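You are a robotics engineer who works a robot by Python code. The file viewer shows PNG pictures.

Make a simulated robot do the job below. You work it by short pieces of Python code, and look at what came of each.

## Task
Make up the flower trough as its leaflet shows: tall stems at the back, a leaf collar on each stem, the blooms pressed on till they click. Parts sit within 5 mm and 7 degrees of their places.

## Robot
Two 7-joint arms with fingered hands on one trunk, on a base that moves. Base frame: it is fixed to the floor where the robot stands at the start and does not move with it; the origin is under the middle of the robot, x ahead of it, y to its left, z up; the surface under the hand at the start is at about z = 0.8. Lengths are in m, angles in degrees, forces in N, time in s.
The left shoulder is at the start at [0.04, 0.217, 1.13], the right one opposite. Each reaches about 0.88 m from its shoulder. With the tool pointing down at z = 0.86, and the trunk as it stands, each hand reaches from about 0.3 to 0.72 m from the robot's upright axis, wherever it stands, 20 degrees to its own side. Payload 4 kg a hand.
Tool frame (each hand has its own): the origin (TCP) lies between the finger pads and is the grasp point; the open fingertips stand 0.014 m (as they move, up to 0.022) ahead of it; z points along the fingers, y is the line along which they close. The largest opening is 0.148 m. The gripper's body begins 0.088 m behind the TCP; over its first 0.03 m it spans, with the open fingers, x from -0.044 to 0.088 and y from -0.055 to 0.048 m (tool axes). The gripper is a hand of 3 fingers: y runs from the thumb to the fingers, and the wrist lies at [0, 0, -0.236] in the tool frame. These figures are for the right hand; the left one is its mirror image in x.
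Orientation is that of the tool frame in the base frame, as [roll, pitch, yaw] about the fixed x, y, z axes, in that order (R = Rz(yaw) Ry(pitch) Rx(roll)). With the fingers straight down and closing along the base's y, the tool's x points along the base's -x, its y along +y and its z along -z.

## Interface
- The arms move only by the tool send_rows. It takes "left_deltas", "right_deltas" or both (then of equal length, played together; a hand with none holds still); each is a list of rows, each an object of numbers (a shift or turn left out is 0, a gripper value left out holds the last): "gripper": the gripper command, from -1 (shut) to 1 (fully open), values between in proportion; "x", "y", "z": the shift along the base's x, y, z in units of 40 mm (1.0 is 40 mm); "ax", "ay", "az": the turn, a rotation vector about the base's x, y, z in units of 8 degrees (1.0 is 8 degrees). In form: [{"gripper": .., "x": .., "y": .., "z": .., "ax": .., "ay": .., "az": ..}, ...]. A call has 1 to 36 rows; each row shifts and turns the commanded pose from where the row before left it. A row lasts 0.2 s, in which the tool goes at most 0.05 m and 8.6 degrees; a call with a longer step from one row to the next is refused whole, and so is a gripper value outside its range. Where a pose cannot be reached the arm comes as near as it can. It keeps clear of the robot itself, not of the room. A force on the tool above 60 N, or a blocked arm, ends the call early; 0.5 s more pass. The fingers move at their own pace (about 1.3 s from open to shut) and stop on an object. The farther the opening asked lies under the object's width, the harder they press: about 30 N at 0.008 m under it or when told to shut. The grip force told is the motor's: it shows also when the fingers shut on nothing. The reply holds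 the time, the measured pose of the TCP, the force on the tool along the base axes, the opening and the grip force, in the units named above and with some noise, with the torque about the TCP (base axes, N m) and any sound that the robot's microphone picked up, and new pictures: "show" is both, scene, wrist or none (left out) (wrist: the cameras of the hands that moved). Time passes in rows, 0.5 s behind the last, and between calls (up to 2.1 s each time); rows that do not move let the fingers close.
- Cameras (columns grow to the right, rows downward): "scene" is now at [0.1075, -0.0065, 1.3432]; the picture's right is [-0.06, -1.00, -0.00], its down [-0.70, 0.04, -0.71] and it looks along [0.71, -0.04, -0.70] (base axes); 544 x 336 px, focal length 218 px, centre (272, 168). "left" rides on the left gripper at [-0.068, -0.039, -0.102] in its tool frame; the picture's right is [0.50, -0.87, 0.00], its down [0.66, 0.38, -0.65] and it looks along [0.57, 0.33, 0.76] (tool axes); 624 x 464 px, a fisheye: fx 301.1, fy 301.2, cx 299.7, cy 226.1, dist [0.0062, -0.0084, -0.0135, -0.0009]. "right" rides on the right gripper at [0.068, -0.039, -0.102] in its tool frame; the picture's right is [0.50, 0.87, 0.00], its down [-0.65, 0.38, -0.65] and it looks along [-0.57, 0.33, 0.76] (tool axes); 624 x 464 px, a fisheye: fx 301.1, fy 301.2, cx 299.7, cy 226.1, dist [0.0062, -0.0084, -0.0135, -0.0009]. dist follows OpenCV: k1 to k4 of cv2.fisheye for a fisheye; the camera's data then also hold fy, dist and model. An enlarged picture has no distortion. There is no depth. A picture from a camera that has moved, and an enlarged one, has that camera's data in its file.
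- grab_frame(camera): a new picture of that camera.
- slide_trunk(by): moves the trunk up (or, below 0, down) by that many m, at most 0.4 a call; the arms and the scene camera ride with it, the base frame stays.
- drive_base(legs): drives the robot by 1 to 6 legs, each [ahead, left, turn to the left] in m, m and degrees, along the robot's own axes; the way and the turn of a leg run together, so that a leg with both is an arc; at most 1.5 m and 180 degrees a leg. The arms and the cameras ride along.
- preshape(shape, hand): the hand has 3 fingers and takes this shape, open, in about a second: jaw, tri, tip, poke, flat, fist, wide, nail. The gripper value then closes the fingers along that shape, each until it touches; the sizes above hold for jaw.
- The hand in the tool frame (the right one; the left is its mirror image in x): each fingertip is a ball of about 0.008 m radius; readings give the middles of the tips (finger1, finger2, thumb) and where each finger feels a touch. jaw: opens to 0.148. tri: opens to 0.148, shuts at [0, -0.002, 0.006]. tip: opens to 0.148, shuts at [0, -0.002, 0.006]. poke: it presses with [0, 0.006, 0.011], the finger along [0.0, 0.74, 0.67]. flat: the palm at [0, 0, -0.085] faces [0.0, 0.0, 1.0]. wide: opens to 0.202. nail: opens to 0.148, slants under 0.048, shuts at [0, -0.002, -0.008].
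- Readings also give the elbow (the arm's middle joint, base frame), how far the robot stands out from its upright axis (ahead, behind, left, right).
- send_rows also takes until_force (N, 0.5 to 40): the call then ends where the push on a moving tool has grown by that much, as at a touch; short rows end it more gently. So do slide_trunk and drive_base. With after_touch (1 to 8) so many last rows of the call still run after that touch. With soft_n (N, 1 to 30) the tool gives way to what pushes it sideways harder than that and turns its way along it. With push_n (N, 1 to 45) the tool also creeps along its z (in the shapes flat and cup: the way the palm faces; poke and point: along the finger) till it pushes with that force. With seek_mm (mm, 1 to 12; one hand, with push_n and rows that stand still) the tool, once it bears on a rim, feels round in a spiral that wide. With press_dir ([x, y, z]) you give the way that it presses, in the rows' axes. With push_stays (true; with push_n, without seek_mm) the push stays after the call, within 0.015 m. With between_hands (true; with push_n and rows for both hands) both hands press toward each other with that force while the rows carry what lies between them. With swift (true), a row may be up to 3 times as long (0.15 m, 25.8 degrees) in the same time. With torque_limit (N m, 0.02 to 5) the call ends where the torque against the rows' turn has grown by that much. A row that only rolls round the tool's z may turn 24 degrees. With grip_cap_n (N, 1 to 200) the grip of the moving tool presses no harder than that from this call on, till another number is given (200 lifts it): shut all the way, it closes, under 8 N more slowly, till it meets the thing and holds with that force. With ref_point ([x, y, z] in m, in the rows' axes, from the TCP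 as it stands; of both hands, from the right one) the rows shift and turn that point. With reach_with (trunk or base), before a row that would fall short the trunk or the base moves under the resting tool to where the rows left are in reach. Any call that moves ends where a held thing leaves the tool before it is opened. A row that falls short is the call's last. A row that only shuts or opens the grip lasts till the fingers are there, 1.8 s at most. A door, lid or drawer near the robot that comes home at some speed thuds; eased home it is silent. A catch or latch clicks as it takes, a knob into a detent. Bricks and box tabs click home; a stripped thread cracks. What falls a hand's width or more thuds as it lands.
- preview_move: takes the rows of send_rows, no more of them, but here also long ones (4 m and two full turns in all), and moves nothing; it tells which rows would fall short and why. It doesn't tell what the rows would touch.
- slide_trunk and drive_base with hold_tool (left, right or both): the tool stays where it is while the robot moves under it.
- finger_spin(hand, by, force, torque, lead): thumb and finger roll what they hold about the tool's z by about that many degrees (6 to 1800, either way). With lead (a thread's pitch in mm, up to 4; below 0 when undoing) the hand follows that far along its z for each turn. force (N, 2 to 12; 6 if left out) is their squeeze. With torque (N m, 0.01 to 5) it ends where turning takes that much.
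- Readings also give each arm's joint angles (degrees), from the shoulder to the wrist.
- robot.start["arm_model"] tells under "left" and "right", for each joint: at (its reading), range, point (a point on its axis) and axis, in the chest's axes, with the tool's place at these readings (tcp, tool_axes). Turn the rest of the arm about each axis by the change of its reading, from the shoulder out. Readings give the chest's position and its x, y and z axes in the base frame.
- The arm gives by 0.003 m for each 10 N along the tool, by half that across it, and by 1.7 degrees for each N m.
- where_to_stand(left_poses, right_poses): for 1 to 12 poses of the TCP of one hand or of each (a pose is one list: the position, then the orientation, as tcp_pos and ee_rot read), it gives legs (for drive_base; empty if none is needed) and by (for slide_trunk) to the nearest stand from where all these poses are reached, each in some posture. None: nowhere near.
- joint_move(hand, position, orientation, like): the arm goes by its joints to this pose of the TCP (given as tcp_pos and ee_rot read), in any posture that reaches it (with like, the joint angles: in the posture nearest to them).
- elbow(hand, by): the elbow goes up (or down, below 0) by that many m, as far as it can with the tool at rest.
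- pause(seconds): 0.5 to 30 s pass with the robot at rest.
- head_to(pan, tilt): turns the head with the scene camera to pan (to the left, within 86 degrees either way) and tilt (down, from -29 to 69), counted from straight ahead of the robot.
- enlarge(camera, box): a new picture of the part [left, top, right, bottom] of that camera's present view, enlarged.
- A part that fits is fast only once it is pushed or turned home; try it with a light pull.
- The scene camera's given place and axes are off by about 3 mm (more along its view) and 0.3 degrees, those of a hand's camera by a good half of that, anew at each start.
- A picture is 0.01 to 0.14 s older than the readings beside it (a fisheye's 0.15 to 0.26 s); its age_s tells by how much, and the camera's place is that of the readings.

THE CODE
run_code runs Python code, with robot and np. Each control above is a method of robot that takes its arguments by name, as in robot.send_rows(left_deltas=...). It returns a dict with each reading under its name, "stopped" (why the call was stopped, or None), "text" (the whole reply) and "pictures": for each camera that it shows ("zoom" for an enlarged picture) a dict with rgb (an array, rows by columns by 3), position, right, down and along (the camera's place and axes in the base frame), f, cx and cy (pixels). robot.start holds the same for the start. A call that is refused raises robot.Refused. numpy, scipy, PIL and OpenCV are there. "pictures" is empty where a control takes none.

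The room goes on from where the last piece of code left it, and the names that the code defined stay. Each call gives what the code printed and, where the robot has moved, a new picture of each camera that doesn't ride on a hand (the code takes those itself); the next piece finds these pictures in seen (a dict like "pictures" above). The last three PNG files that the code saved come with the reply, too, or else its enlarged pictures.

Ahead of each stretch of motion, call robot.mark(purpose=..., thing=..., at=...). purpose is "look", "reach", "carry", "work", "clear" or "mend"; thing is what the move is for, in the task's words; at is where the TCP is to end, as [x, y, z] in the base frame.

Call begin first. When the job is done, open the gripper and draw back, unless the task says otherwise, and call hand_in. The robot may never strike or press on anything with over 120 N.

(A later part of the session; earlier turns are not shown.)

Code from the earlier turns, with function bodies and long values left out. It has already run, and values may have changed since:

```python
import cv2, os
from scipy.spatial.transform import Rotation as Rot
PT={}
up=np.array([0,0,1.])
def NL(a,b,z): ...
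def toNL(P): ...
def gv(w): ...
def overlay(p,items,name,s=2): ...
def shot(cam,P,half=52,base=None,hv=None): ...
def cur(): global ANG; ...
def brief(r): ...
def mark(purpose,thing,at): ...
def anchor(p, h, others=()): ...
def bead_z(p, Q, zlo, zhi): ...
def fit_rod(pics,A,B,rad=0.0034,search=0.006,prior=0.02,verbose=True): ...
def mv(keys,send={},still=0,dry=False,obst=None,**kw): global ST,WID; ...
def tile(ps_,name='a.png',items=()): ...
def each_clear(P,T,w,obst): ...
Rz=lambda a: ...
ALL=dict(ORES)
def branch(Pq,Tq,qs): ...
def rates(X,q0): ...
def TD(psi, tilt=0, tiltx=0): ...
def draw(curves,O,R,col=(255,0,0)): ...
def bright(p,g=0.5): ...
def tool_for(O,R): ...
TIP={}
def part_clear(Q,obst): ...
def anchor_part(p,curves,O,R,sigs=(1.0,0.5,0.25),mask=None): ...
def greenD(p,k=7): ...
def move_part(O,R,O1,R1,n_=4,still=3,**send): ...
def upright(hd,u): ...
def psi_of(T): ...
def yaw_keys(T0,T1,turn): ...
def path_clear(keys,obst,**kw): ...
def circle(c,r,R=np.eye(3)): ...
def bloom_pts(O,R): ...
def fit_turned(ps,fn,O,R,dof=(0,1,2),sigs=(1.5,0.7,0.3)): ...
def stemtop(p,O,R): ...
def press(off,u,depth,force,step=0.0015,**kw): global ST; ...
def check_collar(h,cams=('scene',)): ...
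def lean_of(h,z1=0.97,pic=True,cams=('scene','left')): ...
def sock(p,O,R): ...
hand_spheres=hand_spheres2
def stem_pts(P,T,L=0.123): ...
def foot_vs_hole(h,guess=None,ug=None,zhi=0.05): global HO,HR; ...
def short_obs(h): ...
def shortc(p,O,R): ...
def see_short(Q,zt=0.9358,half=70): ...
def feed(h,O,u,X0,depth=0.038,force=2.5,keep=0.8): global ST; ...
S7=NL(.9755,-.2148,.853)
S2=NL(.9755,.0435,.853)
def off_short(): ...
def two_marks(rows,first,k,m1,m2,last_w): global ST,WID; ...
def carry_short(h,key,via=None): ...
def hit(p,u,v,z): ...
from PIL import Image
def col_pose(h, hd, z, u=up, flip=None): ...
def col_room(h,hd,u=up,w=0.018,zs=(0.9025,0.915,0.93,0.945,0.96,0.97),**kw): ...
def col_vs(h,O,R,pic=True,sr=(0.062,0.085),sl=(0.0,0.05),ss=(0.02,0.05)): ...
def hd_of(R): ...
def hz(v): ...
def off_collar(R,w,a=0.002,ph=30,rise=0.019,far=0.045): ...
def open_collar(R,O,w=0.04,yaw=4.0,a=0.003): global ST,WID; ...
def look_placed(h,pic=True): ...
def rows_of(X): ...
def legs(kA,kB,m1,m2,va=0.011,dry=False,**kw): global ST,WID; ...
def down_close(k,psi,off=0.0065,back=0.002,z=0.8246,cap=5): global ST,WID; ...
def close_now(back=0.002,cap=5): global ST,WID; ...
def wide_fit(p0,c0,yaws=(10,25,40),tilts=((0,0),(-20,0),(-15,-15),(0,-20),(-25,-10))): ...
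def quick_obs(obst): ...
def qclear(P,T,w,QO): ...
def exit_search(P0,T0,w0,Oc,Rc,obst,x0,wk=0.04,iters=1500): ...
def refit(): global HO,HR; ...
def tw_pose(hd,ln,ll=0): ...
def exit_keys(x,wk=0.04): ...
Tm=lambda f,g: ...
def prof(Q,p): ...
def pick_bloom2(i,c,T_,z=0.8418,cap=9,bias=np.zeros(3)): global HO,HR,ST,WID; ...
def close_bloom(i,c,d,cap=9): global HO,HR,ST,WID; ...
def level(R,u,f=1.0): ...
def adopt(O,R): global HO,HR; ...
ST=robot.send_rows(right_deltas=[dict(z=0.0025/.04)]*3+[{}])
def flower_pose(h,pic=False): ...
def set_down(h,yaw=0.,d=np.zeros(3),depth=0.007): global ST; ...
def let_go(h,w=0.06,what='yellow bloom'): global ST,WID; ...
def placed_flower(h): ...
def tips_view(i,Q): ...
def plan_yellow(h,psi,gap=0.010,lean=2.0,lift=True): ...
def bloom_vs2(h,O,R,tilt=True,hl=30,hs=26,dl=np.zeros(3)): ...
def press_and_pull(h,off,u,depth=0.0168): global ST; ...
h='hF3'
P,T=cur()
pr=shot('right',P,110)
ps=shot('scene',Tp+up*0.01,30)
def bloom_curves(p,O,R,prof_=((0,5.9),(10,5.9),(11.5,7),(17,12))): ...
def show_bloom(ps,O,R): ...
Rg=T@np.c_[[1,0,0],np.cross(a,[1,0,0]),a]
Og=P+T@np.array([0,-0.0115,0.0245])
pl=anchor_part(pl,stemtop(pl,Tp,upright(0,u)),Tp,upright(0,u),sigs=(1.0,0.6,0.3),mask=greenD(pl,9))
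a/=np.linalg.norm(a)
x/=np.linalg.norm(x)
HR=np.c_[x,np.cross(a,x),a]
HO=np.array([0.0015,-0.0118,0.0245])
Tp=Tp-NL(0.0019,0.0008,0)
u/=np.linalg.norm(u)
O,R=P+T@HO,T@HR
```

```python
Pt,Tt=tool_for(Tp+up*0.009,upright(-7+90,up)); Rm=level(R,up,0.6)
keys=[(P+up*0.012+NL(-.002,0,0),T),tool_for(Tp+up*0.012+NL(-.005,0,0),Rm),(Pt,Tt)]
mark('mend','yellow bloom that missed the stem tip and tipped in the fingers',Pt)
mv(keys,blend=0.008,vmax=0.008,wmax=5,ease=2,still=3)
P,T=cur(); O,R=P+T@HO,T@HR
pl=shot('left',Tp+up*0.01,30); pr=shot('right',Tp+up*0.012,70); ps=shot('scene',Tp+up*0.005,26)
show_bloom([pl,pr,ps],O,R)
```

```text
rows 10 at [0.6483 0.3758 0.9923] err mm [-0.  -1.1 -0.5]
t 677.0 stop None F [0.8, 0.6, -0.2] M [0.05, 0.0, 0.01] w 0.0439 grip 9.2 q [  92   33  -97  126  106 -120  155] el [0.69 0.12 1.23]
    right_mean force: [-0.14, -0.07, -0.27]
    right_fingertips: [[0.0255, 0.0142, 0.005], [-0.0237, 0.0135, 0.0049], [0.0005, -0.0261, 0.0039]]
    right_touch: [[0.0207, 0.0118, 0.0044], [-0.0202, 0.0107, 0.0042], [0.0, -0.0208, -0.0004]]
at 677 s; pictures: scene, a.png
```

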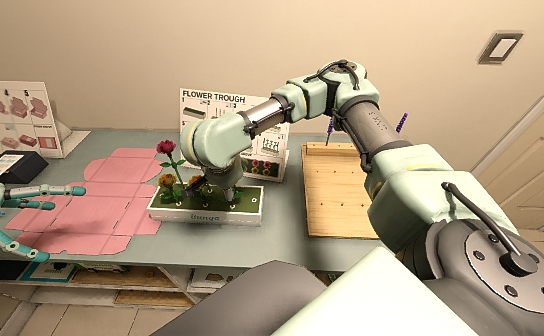

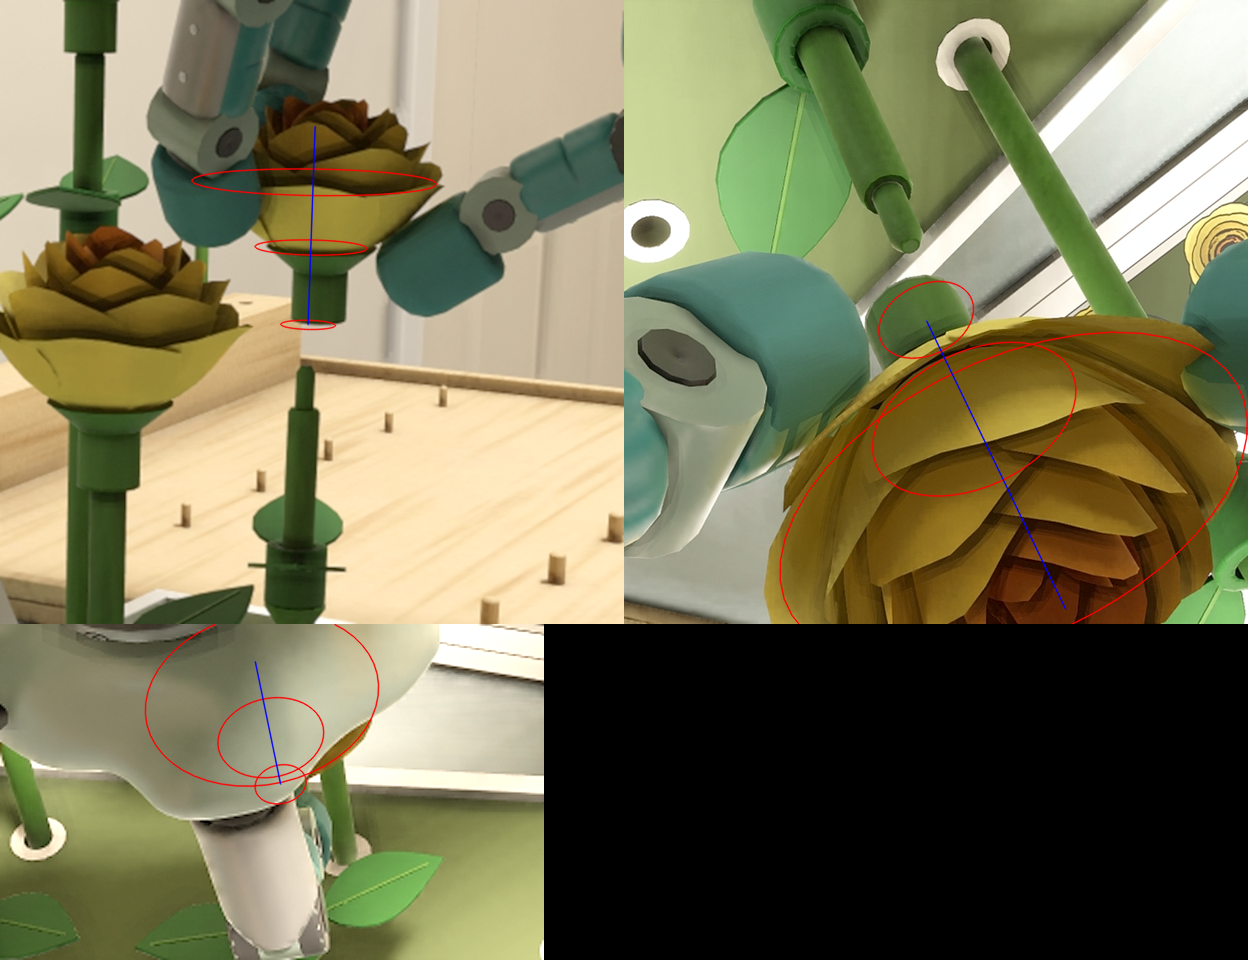

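```python
def bloom_vs3(h,O,R,tilt=False):
    P,T=cur(); Tp,u=TIP[h]; c=(O+Tp)/2-up*0.004; ps=[shot('left',c,18),shot('right',c,50)]; Rn=upright(0,u); qs=[]
    for p in ps:
        best=None
        for d in ((0,0,0),(.0015,0,0),(-.0015,0,0),(0,.0015,0),(0,-.0015,0)):
            q=dict(p); q['position']=p['position']+NL(*d); q=anchor_part(q,stemtop(q,Tp,Rn),Tp,Rn,sigs=(0.8,0.4,0.2),mask=greenD(q,9)); q['shift']=q['shift']+NL(*d)
            if best is None or q['sc']>best['sc']: best=q
        qs.append(best)
    ps=qs; print('   shifts',[(toNL(p['shift'])*1e3).round(1) for p in ps]); best=None
    for d in (np.zeros(3),NL(-.002,0,0),NL(.002,0,0),NL(0,.002,0),NL(0,-.002,0)):
        r=fit_turned(ps,sock,O+d,R,sigs=(1.0,0.4,0.25))
        if best is None or r[2]>best[2]: best=r
    O2,R2,sc2=best
    if tilt: O2,R2,sc2=fit_turned(ps,sock,O2,R2,dof=(0,1,2,3,4),sigs=(0.4,0.25))
    off=Tp+u*(O2[2]-Tp[2])/u[2]-O2
    print('socket',toNL(O2),'sc %.2f'%sc2,'in tool',(T.T@(O2-P)*1e3).round(1),'tilt vs stem (n,l)',np.degrees(toNL(R2[:,2]-u)[:2]).round(1),'\n   stem axis minus socket (n,l) mm',(toNL(off)*1e3).round(2),'gap',round((O2[2]-Tp[2])*1e3,1))
    ims=[overlay(bright(p,0.7),draw(sock(p,O2,R2),O2,R2)+draw(stemtop(p,Tp,Rn),Tp,Rn,(0,0,255)),None,1) for p in ps]
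    Image.fromarray(np.hstack([ims[0][::-1,::-1],ims[1]])).save('a.png'); return O2,R2,off
O2,R2,off=bloom_vs3(h,O+NL(-.002,0,0),R,tilt=True)
```

```text
shifts [array([-0.3,  1.3,  0.6]), array([ 0.9, -1.8,  1.6])]
socket [0.6476 0.3738 0.9672] sc 1.20 in tool [ -0.8 -12.1  22. ] tilt vs stem (n,l) [-5.8 11.1] 
   stem axis minus socket (n,l) mm [0.93 3.09 0.  ] gap 10.7
at 677 s; pictures: a.png
```

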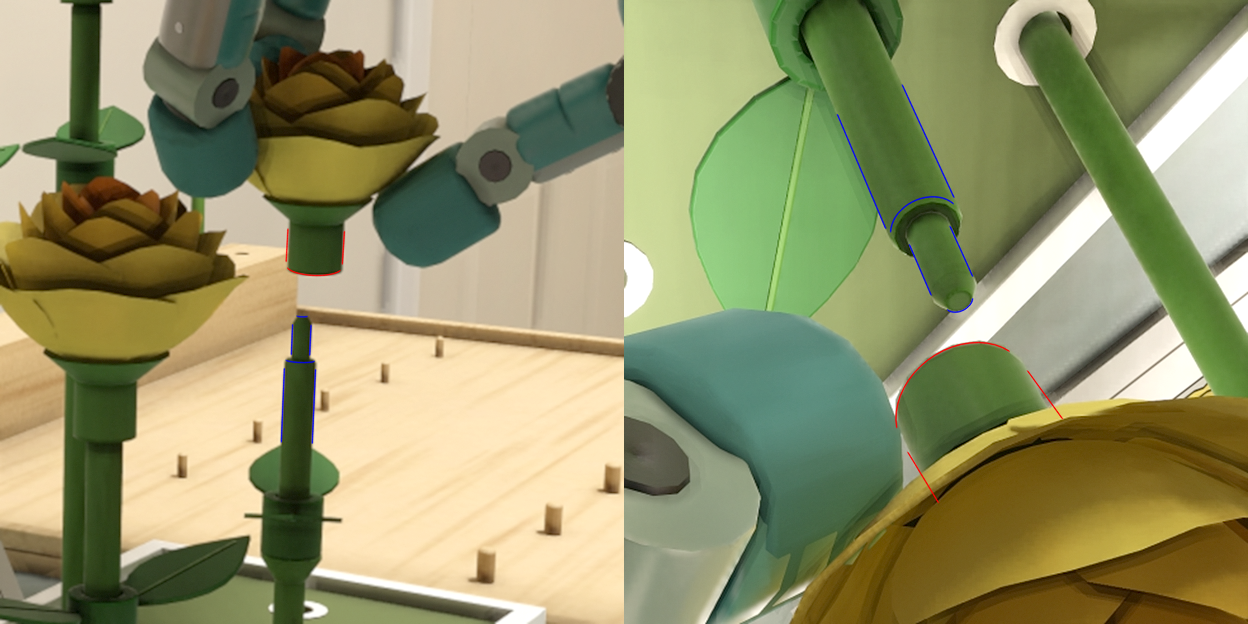

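```python
O2,R2,off=bloom_vs3(h,O2,R,tilt=False)
pl=shot('left',Tp+up*0.02,18); pl['position']=pl['position']+NL(-.0003,.0013,.0006); pr=shot('right',Tp+up*0.035,110); pr['position']=pr['position']+NL(.0009,-.0018,.0016)
show_bloom([pl,pr],O2,R2)
```

```text
shifts [array([-0.3,  1.3,  0.5]), array([ 0.9, -1.8,  1.6])]
socket [0.6476 0.3737 0.9664] sc 1.14 in tool [ -0.8 -12.5  22.8] tilt vs stem (n,l) [-0.7  2.4] 
   stem axis minus socket (n,l) mm [0.94 3.19 0.  ] gap 9.8
at 677 s; pictures: a.png
```

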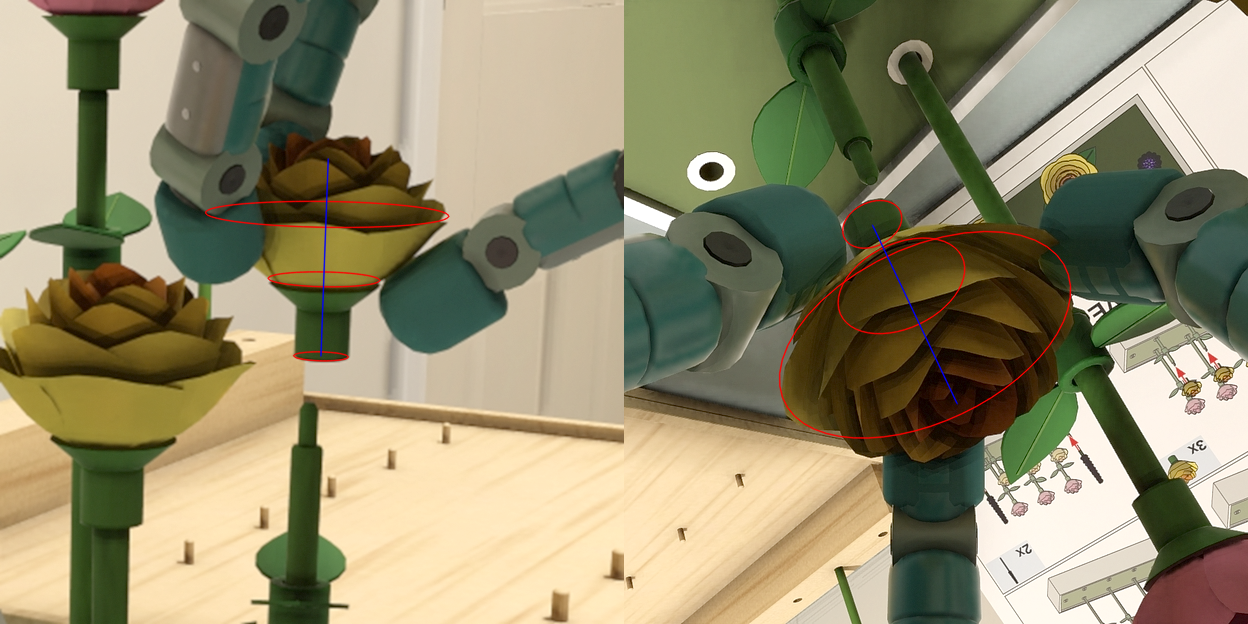

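```python
adopt(O2,R2); mark('carry','yellow bloom onto the right short stem',cur()[0]+off-u*0.0065)
move_part(O2,R2,O2+off-u*0.0065,R2,n_=3,still=3)
P,T=cur(); O2,R2,off=bloom_vs3(h,Tp+u*0.0033,T@HR)
```

```text
at [0.6501 0.3804 0.9878] err mm [1.2 0.7 2. ] deg [ 0.08  0.03 -0.07]
t 678.3 stop None F [0.4, 0.0, -0.2] M [0.01, -0.02, 0.0] w 0.0439 grip 8.6 q [  91   33  -97  125  105 -120  154] el [0.69 0.13 1.23]
    right_mean force: [-0.19, -0.2, -0.1]
    right_fingertips: [[0.0255, 0.0142, 0.005], [-0.0237, 0.0135, 0.0049], [0.0005, -0.0261, 0.0039]]
    right_touch: [[0.0209, 0.0121, 0.0041], [-0.0194, 0.0113, 0.0035], [-0.0006, -0.0212, -0.0008]]
   shifts [array([-0.2,  1.4,  0.2]), array([-1.3, -2.1,  1.3])]
socket [0.6488 0.3776 0.9599] sc 1.15 in tool [ -1.3 -14.   24.4] tilt vs stem (n,l) [-0.6  2.4] 
   stem axis minus socket (n,l) mm [-0.39 -0.36  0.  ] gap 3.3
at 678 s; pictures: scene, a.png
```

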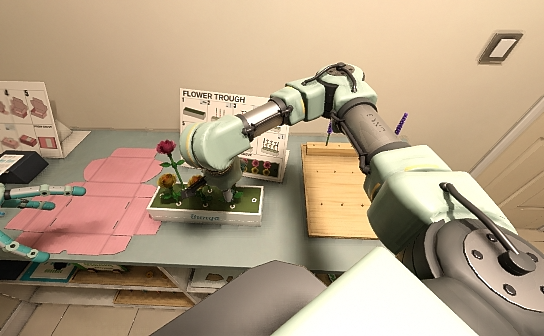

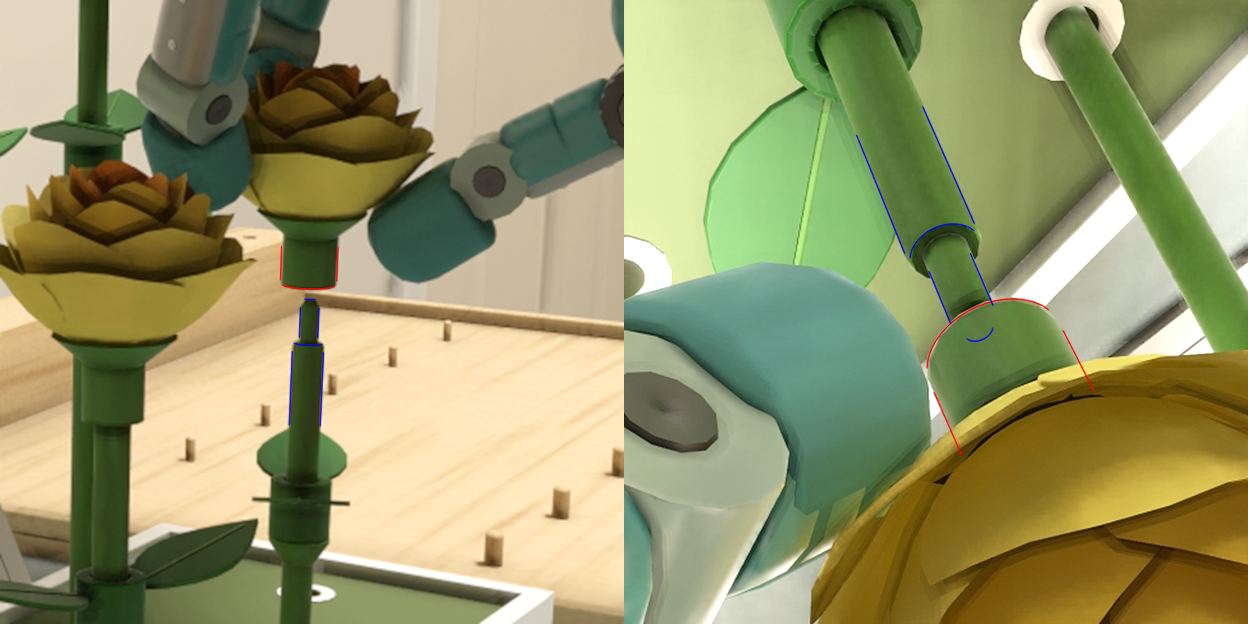

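```python
adopt(O2,R2); mark('work','press the yellow bloom on till it clicks',cur()[0]-u*0.013)
press(off*0.7,u,0.0078,2.0)
pl=shot('left',Tp,18); pr=shot('right',Tp,50); tile([bright(pl,0.7),bright(pr,0.7)])
```

```text
moved mm [-1.89 -1.99 -8.88] z 0.979
t 680.0 stop None F [0.2, 0.4, -0.6] M [-0.04, 0.03, 0.04] w 0.0435 grip 8.7 q [  90   33  -97  125  104 -120  154] el [0.69 0.12 1.22]
    right_fingertips: [[0.0255, 0.0142, 0.005], [-0.0237, 0.0135, 0.0049], [0.0005, -0.0261, 0.0039]]
    right_touch: [[0.0218, 0.0117, 0.0047], [-0.0199, 0.0118, 0.0039], [0.0004, -0.0205, -0.0003]]
at 680 s; pictures: scene, a.png
```

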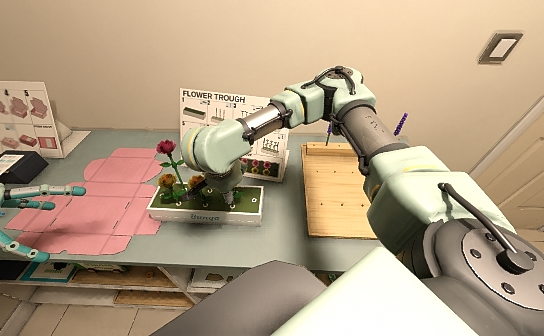

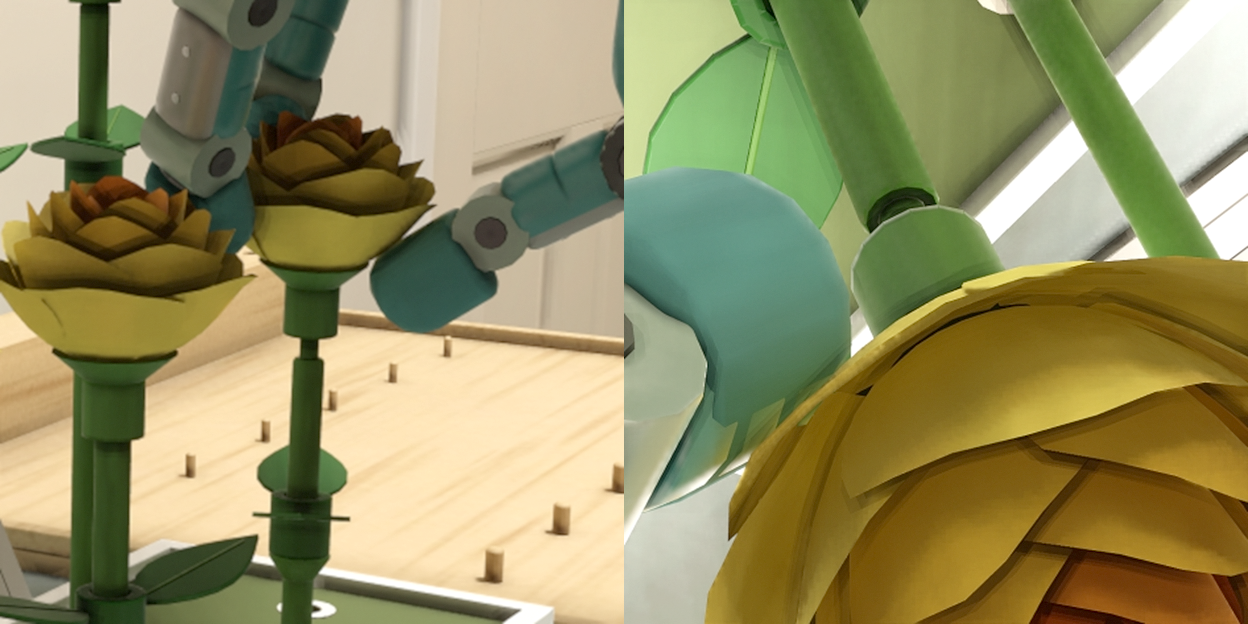

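```python
press_and_pull(h,NL(0.0,0.0006,0),u,depth=0.008)
```

```text
moved mm [ 0.22  2.19 -5.41] z 0.9736
t 681.8 stop None F [0.5, 1.2, 3.8] M [0.01, -0.07, 0.01] w 0.044 grip 8.9 q [  89   33  -97  125  102 -120  155] el [0.69 0.13 1.22]
    right_fingertips: [[0.0253, 0.0125, 0.004], [-0.0241, 0.0121, 0.0051], [0.0005, -0.0261, 0.0039]]
    right_touch: [[0.0199, 0.0113, 0.0026], [-0.0204, 0.0099, 0.0028], [-0.0012, -0.0208, -0.0002]]
    heard: snap
pulled mm [0.07 0.41 5.89]
t 682.8 stop None F [0.3, -0.3, -0.3] M [-0.03, -0.03, -0.01] w 0.0438 grip 8.8 q [  90   33  -97  125  103 -120  155] el [0.69 0.13 1.22]
    right_fingertips: [[0.0253, 0.0125, 0.004], [-0.0243, 0.0123, 0.0039], [0.0005, -0.0261, 0.0039]]
    right_touch: [[0.0209, 0.0106, 0.0027], [-0.0182, 0.0111, 0.0022], [0.0008, -0.0208, 0.0]]
at 683 s; pictures: scene, a.png
```

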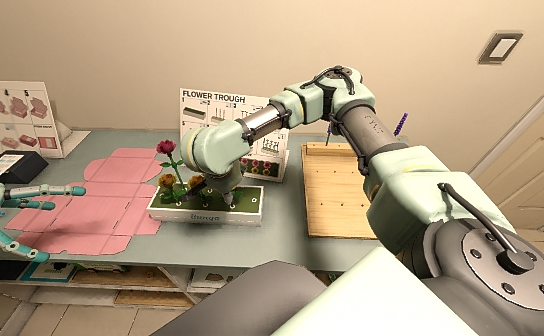

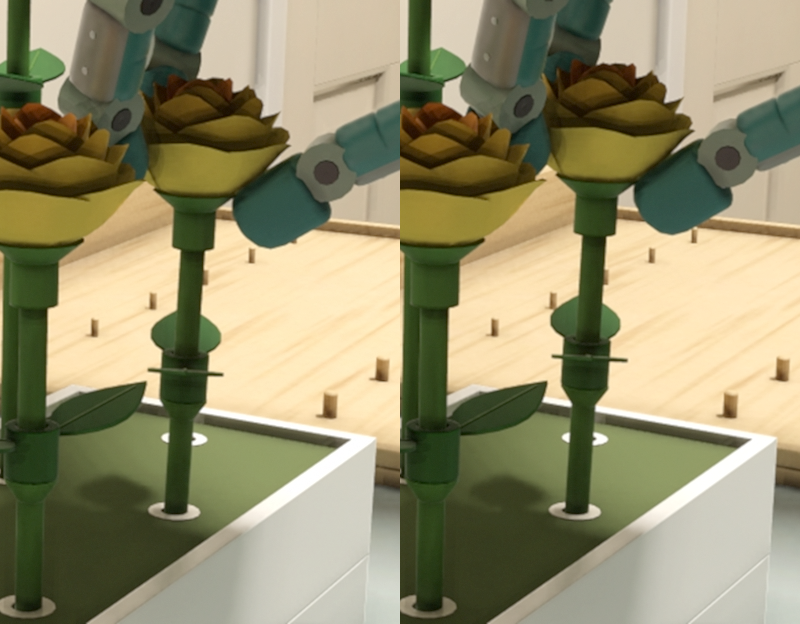

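```python
def lean3(h,z1,cams=('left','right','scene'),z0=0.006,pic=True):
    H=PT[h]; ps=[]
    for cam in cams:
        p=shot(cam,np.r_[H[:2],(z1+H[2])/2],{'scene':40,'left':44,'right':90}[cam]); a_=anchor(p,h,[k for k in PT if k[0]=='h' and k!=h]); ps.append(a_ or p); print('  ',cam,None if a_ is None else (toNL(a_['shift'])*1e3).round(1))
    A,B=fit_rod(ps,H+up*z0,np.r_[H[:2],z1],search=0.006,verbose=True); u=(B-A)/np.linalg.norm(B-A); X0=A+u*(H[2]-A[2])/u[2]
    print(h,'lean (n,l) deg',np.degrees(toNL(u)[:2]).round(2),'offset at hole',(toNL(X0-H)*1e3).round(1))
    if pic: tile([bright(p,0.7) for p in ps],items=[([A,B],(255,0,0)),([H,H+up*.12],(0,0,255))])
    return X0,u
X0,u_=lean3(h,0.948)
```

```text
left [ 0.4  0.4 -0.6]
   right [-1.3 -1.2 -0.4]
   scene [0.3 0.  0.2]
    [('left', 'r3.30', 'sc1.33', 'w0.97', [-0.0, -0.0]), ('right', 'r3.45', 'sc0.71', 'w1.00', [0.0, -0.0]), ('scene', 'r3.40', 'sc0.18', 'w0.10', [0.0, -0.0])]
hF3 lean (n,l) deg [-1.4  -0.94] offset at hole [-0.5 -0.2  0. ]
at 683 s; pictures: a.png
```

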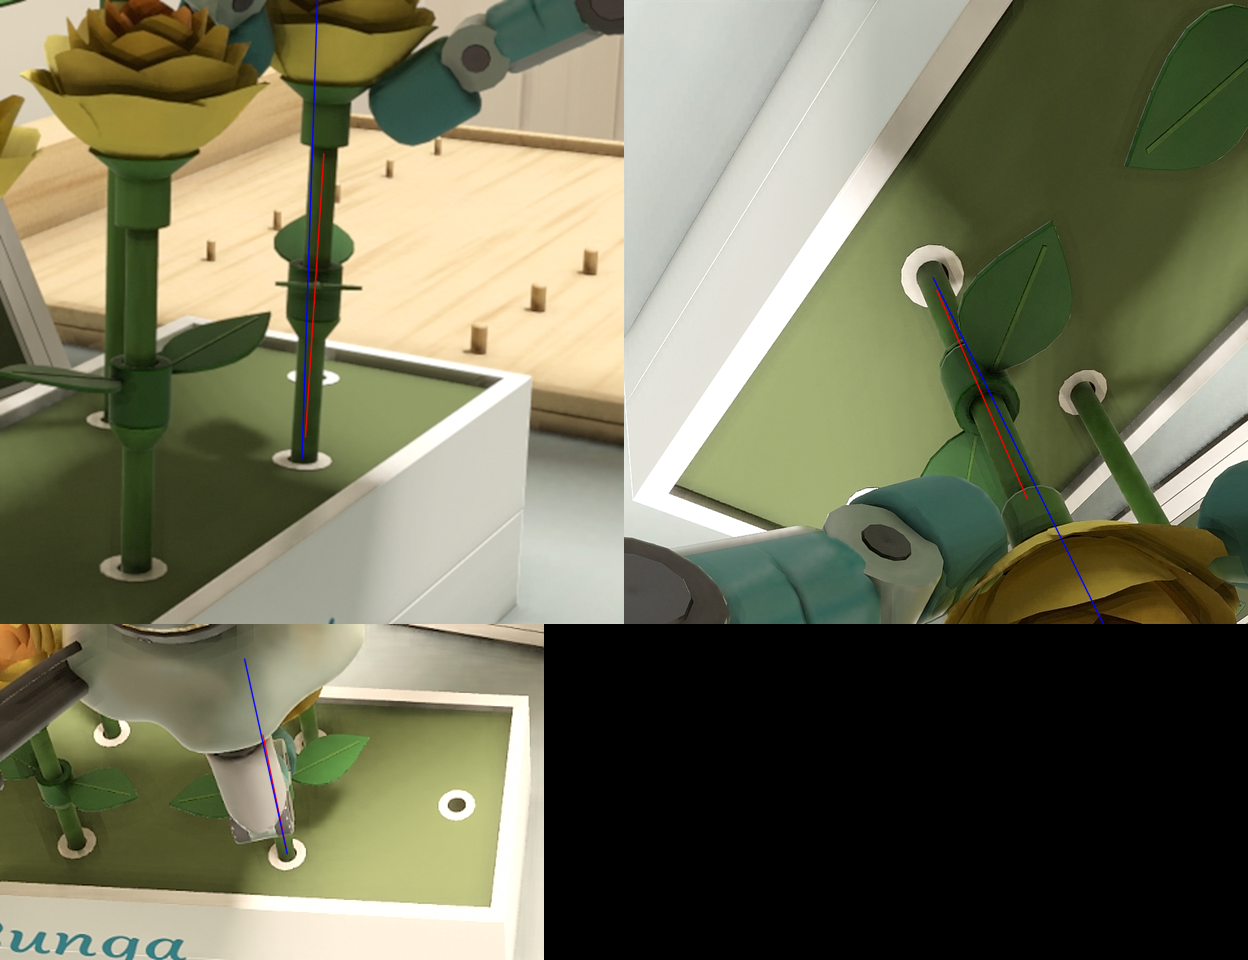

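```python
def reseat(X0,u_,ut,Xt,yaw,depth,force=2.2):
    global ST
    P,T=cur(); D=Rz(yaw)@Rot.from_rotvec(np.cross(u_,ut)).as_matrix(); P1=Xt+D@(P-X0); d=P1-P; d[2]=0; w=np.degrees(Rot.from_matrix(D).as_rotvec())/8/2; print('shift',(toNL(d)*1e3).round(1))
    rows=[dict(x=float(d[0]/2/.04),y=float(d[1]/2/.04),z=-0.001/.04,ax=float(w[0]),ay=float(w[1]),az=float(w[2]))]*2+[dict(z=-0.001/.04)]*int(round((depth-0.002)/0.001))
    ST=robot.send_rows(right_deltas=rows,until_force=force); print(ST['stopped'] is not None,ST['right_ft_force'],toNL(cur()[0]))
ut=up+NL(0,-0.008,0); ut/=np.linalg.norm(ut)
mark('work','seat the flower in its hole again',cur()[0]-up*0.005)
reseat(X0,u_,ut,PT[h]+NL(0,-0.0004,0),-3.4,0.0065)
X0,u_=lean3(h,0.944,cams=('left','right'))
print(bead_z(shot('left',PT[h]+up*0.04,44),PT[h],0.885,0.903))
```

```text
shift [3.2 0.4 0. ]
False [-0.3, -0.4, 0.8] [0.6523 0.3818 0.9723]
   left [ 0.4  0.4 -0.5]
   right [ 0.3 -1.6  0.6]
    [('left', 'r3.30', 'sc1.37', 'w0.97', [0.0, 0.0]), ('right', 'r3.40', 'sc0.93', 'w1.00', [-0.0, -0.0])]
hF3 lean (n,l) deg [ 0.88 -0.07] offset at hole [-0.  -0.3  0. ]
(np.float64(0.9024999999999982), np.float32(14.632403))
at 685 s; pictures: scene, a.png
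```

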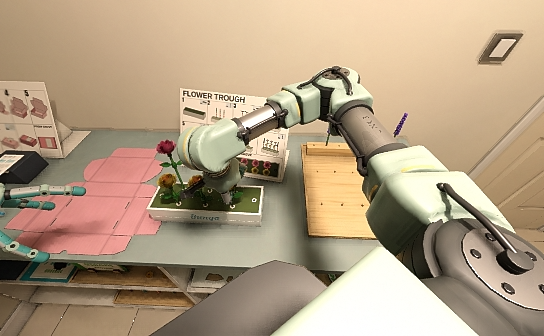

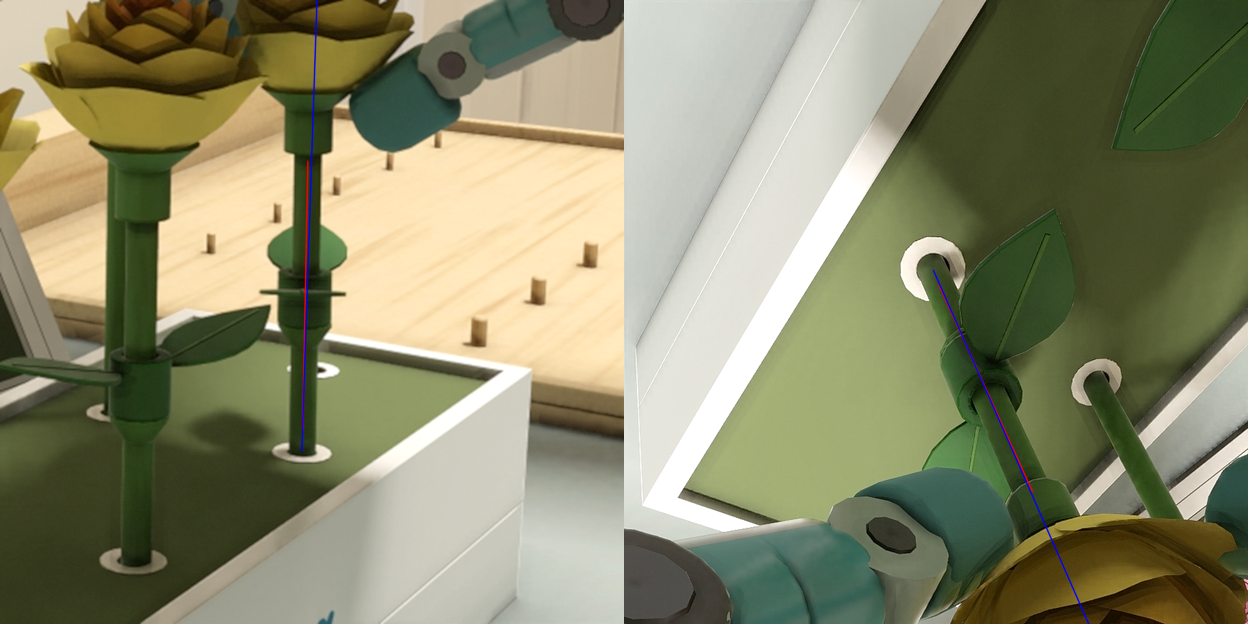

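```python
placed_flower(h); P,T=cur()
print({k:v for k,v in each_clear(P,T,0.062,ALL).items() if v<15})
mark('clear','yellow bloom on the right short stem',P-T[:,2]*0.03)
d=NL(-0.001,-0.0006,-0.0005)/.04
ST=robot.send_rows(right_deltas=[dict(x=float(d[0]),y=float(d[1]),z=float(d[2])),dict(gripper=gv(0.061)),{}]); WID=0.061; brief(ST)
X0,u_=lean3(h,0.944,cams=('left','right'))
```

```text
{'cB2': 11.7, 'cB3': 10.9, 'pF2': 3.0, 'pF3': 5.5}
t 686.1 stop None F [0.1, -0.8, -0.5] M [0.0, 0.03, -0.01] w 0.0598 grip 0.1 q [  90   32  -98  122  105 -119  156] el [0.69 0.13 1.22]
    right_mean force: [0.21, 0.16, 0.23]
    right_fingertips: [[0.033, 0.0188, 0.0061], [-0.0328, 0.0194, 0.0054], [-0.0001, -0.0387, 0.0056]]
   left [ 0.3  0.3 -0.4]
   right [-0.4 -1.8  0.3]
    [('left', 'r3.30', 'sc1.36', 'w0.97', [-0.0, 0.0]), ('right', 'r3.45', 'sc0.89', 'w1.00', [-0.0, -0.0])]
hF3 lean (n,l) deg [ 0.24 -0.74] offset at hole [-0.5 -0.4  0. ]
at 686 s; pictures: scene, a.png
```

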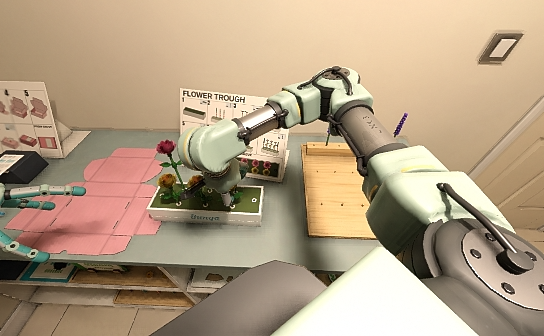

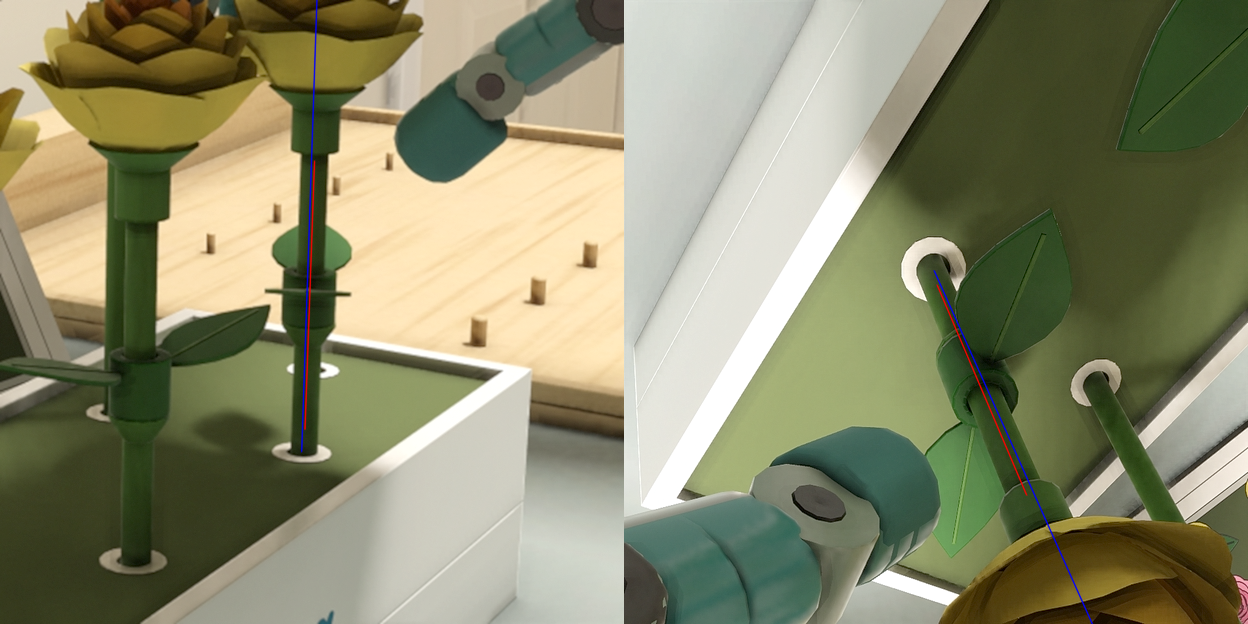

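```python
print(toNL(S2),toNL(S7)); ims=[]
for Q in (S2,S7):
    for cam,hf in (('scene',26),('left',30)):
        Q_=np.r_[Q[:2],0.93]; p=shot(cam,Q_,hf if cam=='scene' else 40); its=[([np.r_[Q[:2],.853],np.r_[Q[:2],1.02]],(255,0,0))]+[(circle(np.r_[Q[:2],z],0.01),(0,0,255)) for z in (.853,.92,1.005)]
        im=overlay(bright(p,0.8),its,None,1)
        ims.append(im[::-1,::-1] if cam=='left' else cv2.resize(im[:,104:440],(624,624),interpolation=cv2.INTER_CUBIC))
Image.fromarray(np.vstack([np.hstack(ims[:2]),np.hstack(ims[2:])])).save('a.png')
for k in ('wall','leaflet','rack','s2','s7'):
    q=np.array([toNL(v) for v in ALL[k][0]]); print(k,q.min(0),q.max(0),ALL[k][1])
```

```text
[0.9755 0.0435 0.853 ] [ 0.9755 -0.2148  0.853 ]
wall [ 1.121 -0.3    0.8  ] [1.121 0.    1.2  ] 0.0
leaflet [0.804  0.2055 0.803 ] [1.013 0.633 1.066] 0.0
rack [ 0.955 -0.29   0.853] [0.995 0.125 0.853] 0.0
s2 [0.9755 0.0435 0.853 ] [0.9755 0.0435 1.001 ] 0.011
s7 [ 0.9755 -0.2148  0.853 ] [ 0.9755 -0.2148  1.001 ] 0.011
at 686 s; pictures: a.png
```

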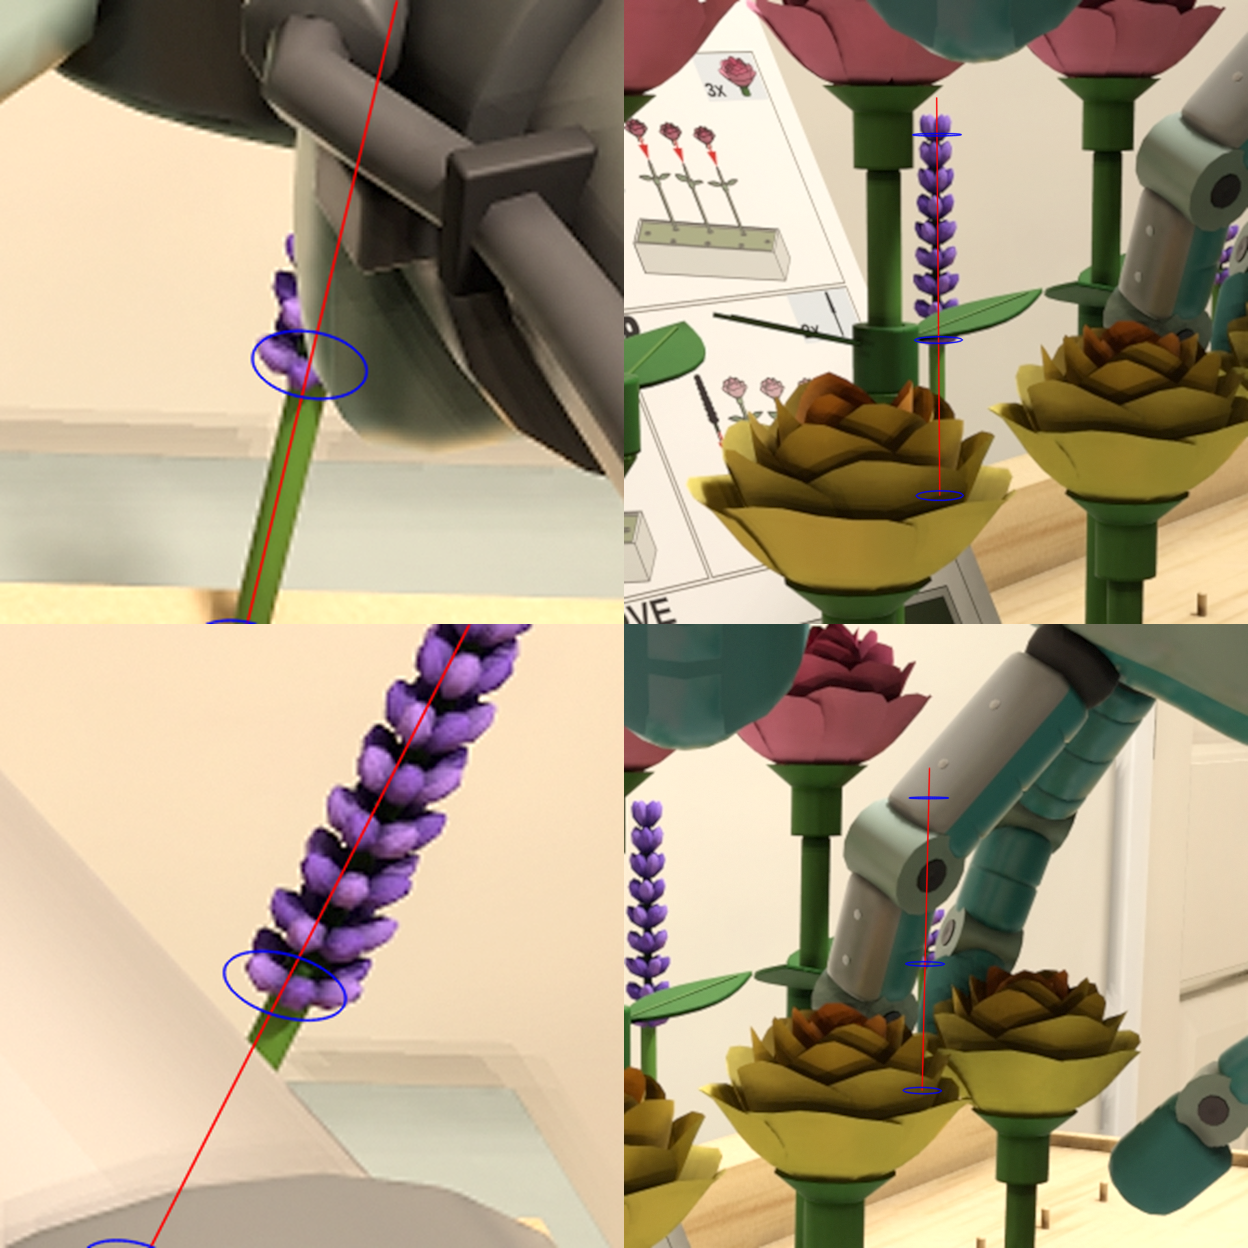

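```python
def lav_obs(foot,u=up):
    pts=[foot+u*s for s in np.linspace(0.03,0.104,20)]
    for s in np.linspace(0.106,0.194,14):
        r=0.0062-0.003*(s-0.106)/0.088
        pts+=[foot+u*s+r*np.array([np.cos(a),np.sin(a),0]) for a in np.linspace(0,2*np.pi,10,endpoint=False)]
    return np.array(pts),0.0034
ALL['s2']=lav_obs(np.r_[S2[:2],0.817]); ALL['s7']=lav_obs(np.r_[S7[:2],0.817])
def gp(Q,z,T_): return np.r_[Q[:2],z]-T_[:,2]*0.006
for nm,Q,zs,opts in (('S2',S2,(0.992,1.045),((-20,10),(-20,14))),('S7',S7,(0.992,1.045),((-42,18),(-42,22),(-42,26))),('hL',PT['hL'],(1.008,1.06),((30,10),(30,14),(45,14),(15,14))),('hR',PT['hR'],(1.008,1.06),((30,10),(30,14),(45,14),(30,22)))):
    for psi,t in opts:
        T_=TD(psi,t); out=[]
        for z in zs:
            q,e=branch(gp(Q,z,T_),T_,[95,70,-100,60,125,-95,50] if nm[0]=='S' else [95,15,-100,70,125,-100,80]); out.append((q.round().astype(int).tolist(),round(e,4)))
        c={k:v for k,v in each_clear(gp(Q,zs[0],T_),T_,0.036,ALL).items() if v<30}
        print(nm,psi,t,out,c)
```

```text
S2 -20 10 [([95, 61, -101, 51, 120, -93, 53], np.float64(0.0)), ([101, 60, -100, 49, 122, -102, 56], np.float64(0.0001))] {'s2': 9.6}
S2 -20 14 [([96, 65, -101, 59, 114, -88, 56], np.float64(0.0001)), ([102, 64, -100, 58, 117, -97, 59], np.float64(0.0))] {'s2': 9.0}
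S7 -42 18 [([94, 74, -100, 31, 116, -83, 39], np.float64(0.0001)), ([102, 73, -99, 29, 112, -92, 41], np.float64(0.0002))] {'s7': 8.2}
S7 -42 22 [([95, 79, -101, 43, 109, -78, 45], np.float64(0.0001)), ([103, 79, -99, 42, 107, -88, 47], np.float64(0.0001))] {'s7': 7.7}
S7 -42 26 [([95, 83, -101, 52, 102, -74, 50], np.float64(0.0001)), ([103, 83, -98, 52, 101, -85, 52], np.float64(0.0))] {'s7': 7.0}
hL 30 10 [([94, 2, -94, 53, 119, -97, 66], np.float64(0.0001)), ([99, 1, -93, 51, 125, -102, 67], np.float64(0.0001))] {'cB1': 22.2, 'pB1': 17.7, 'pF1': 19.4}
hL 30 14 [([94, 5, -94, 61, 114, -93, 70], np.float64(0.0)), ([99, 4, -93, 59, 120, -98, 70], np.float64(0.0))] {'cB1': 21.7, 'pB1': 14.5, 'pF1': 16.7}
hL 45 14 [([92, 6, -90, 60, 113, -94, 53], np.float64(0.0001)), ([97, 6, -89, 59, 119, -98, 54], np.float64(0.0001))] {'cB1': 15.4, 'pB1': 14.8, 'pF1': 16.5}
hL 15 14 [([96, 2, -99, 59, 115, -93, 86], np.float64(0.0)), ([101, 2, -98, 57, 121, -98, 86], np.float64(0.0001))] {'cB1': 17.1, 'pB1': 2.6, 'pF1': 20.3}
hR 30 10 [([100, 51, -99, 120, 115, -95, 83], np.float64(0.0)), ([107, 51, -98, 118, 124, -100, 83], np.float64(0.0))] {'cB3': 27.2, 'pB3': 18.3, 'pF3': 24.5}
hR 30 14 [([99, 53, -99, 123, 110, -93, 84], np.float64(0.0001)), ([106, 53, -98, 122, 119, -97, 84], np.float64(0.0001))] {'cB3': 27.8, 'pB3': 20.8, 'pF3': 25.2}
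hR 45 14 [([95, 55, -94, 122, 112, -93, 65], np.float64(0.0001)), ([102, 55, -93, 120, 121, -98, 66], np.float64(0.0001))] {'cB3': 22.6, 'pB3': 29.6, 'pF3': 26.1}
hR 30 22 [([98, 57, -98, 130, 99, -89, 87], np.float64(0.0)), ([105, 57, -97, 129, 109, -93, 87], np.float64(0.0))] {'cB3': 29.0, 'pB3': 25.8, 'pF3': 26.6}
at 686 s; pictures: none, as the robot has not moved
```

```python
P,T=cur(); Tg=TD(-10,11); Pg=gp(S2,0.992,Tg); m=yaw_keys(T,Tg,(psi_of(Tg)-psi_of(T)+180)%360-180)
kA=[(P+NL(-.004,-.002,.014),T,0.061),(P+NL(-.014,-.005,.027),T,0.061),(P+NL(-.034,-.012,.038),T,0.061)]
kB=[(NL(.605,.32,1.025),m(.15),0.056),(NL(.65,.22,1.04),m(.5),0.046),(NL(.82,.10,1.045),m(.9),0.04),(Pg+NL(-.04,0,.04),Tg,0.04),(Pg+NL(-.012,0,.034),Tg,0.04)]
legs(kA,kB,('clear','yellow bloom on the right short stem'),('reach','lavender'),dry=True,vmax=0.04,blend=0.025,ease=3)
```

```text
5 16 {'s2': (13.5, 21), 'B3': (23.4, 0), 'cB2': (12.6, 0), 'cB3': (11.3, 0), 'pB3': (23.6, 1), 'F3': (16.2, 0), 'pF2': (3.4, 0), 'pF3': (1.4, 1)}
[  89.   65.  -79.   58.  115. -106.   51.] q4max 140.0 [ 2.  8.  3. 12.  2.  2. 11.] 0.0002
every row is in reach
right fingertips at the last pose, as now bent (base frame): [[0.938, -0.275, 1.03], [0.926, -0.34, 1.03], [0.877, -0.297, 1.019]]
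at 686 s; pictures: scene
```

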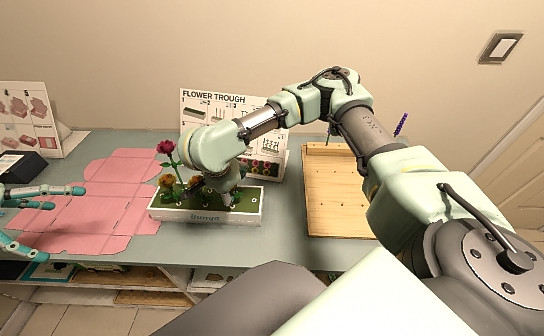

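```python
kA=[(P+NL(-.0068,-.002,.013),T,0.062),(P+NL(-.016,-.005,.026),T,0.062),(P+NL(-.034,-.012,.038),T,0.062)]
kB=[(NL(.61,.32,1.025),m(.3),0.056),(NL(.66,.22,1.04),m(.7),0.046),(NL(.82,.10,1.045),m(.95),0.04),(Pg+NL(-.04,0,.04),Tg,0.04),(Pg+NL(-.012,0,.034),Tg,0.04)]
legs(kA,kB,('clear','yellow bloom on the right short stem'),('reach','lavender'),vmax=0.04,blend=0.025,ease=3)
flower_pose('hF3'); check_collar('hF3'); lean_of('hF3',0.944,pic=False); flower_pose('hF2'); check_collar('hF2'); check_collar('hB3'); check_collar('hB2')
ps=[shot('right',np.r_[S2[:2],.96],90),shot('left',np.r_[S2[:2],.97],36),shot('scene',np.r_[S2[:2],.94],40)]
tile([bright(p,0.8) for p in ps],items=[([np.r_[S2[:2],.853],np.r_[S2[:2],1.013]],(255,0,0))])
```

```text
5 15 {'s2': (13.5, 20), 'B3': (23.4, 0), 'cB2': (12.6, 0), 'cB3': (11.3, 0), 'pB3': (24.4, 0), 'F3': (16.2, 0), 'pF2': (3.4, 0), 'pF3': (0.9, 1)}
[  88.   65.  -78.   58.  114. -106.   51.] q4max 137.0 [ 2.  8.  3. 12.  2.  1. 10.] 0.0002
every row is in reach
right fingertips at the last pose, as now bent (base frame): [[0.938, -0.274, 1.03], [0.926, -0.339, 1.03], [0.877, -0.297, 1.019]]
t 692.0 stop None F [0.4, 0.9, -0.4] M [-0.03, -0.03, 0.03] w 0.0388 grip 0.0 q [  88   66  -77   61  114 -107   54] el [ 0.66 -0.08  1.23]
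    right_mean force: [0.09, -0.11, 0.07]
    right_fingertips: [[0.0238, 0.0147, 0.0058], [-0.0237, 0.0143, 0.0056], [-0.0004, -0.028, 0.0055]]
at [0.9636 0.046  1.0351]
hF3 socket over hole (n,l,z) mm [-0.3 -1.1 79.1] lean about [-0.1 -0.6] sc 0.91
hF3 collar [0.6474 0.3807 0.9025] heading 91.9 sc 0.93
hF3 lean (n,l) deg [ 0.21 -0.57] offset at hole [-0.5 -0.4  0. ]
hF2 socket over hole (n,l,z) mm [ 0.3 -0.4 77. ] lean about [ 0.2 -0.2] sc 0.73
hF2 collar [0.6483 0.4662 0.9031] heading 49.1 sc 0.94
hB3 collar [0.7019 0.3786 0.9788] heading 89.5 sc 1.22
hB2 collar [0.7032 0.4643 0.9796] heading 46.9 sc 1.04
at 692 s; pictures: scene, a.png
```

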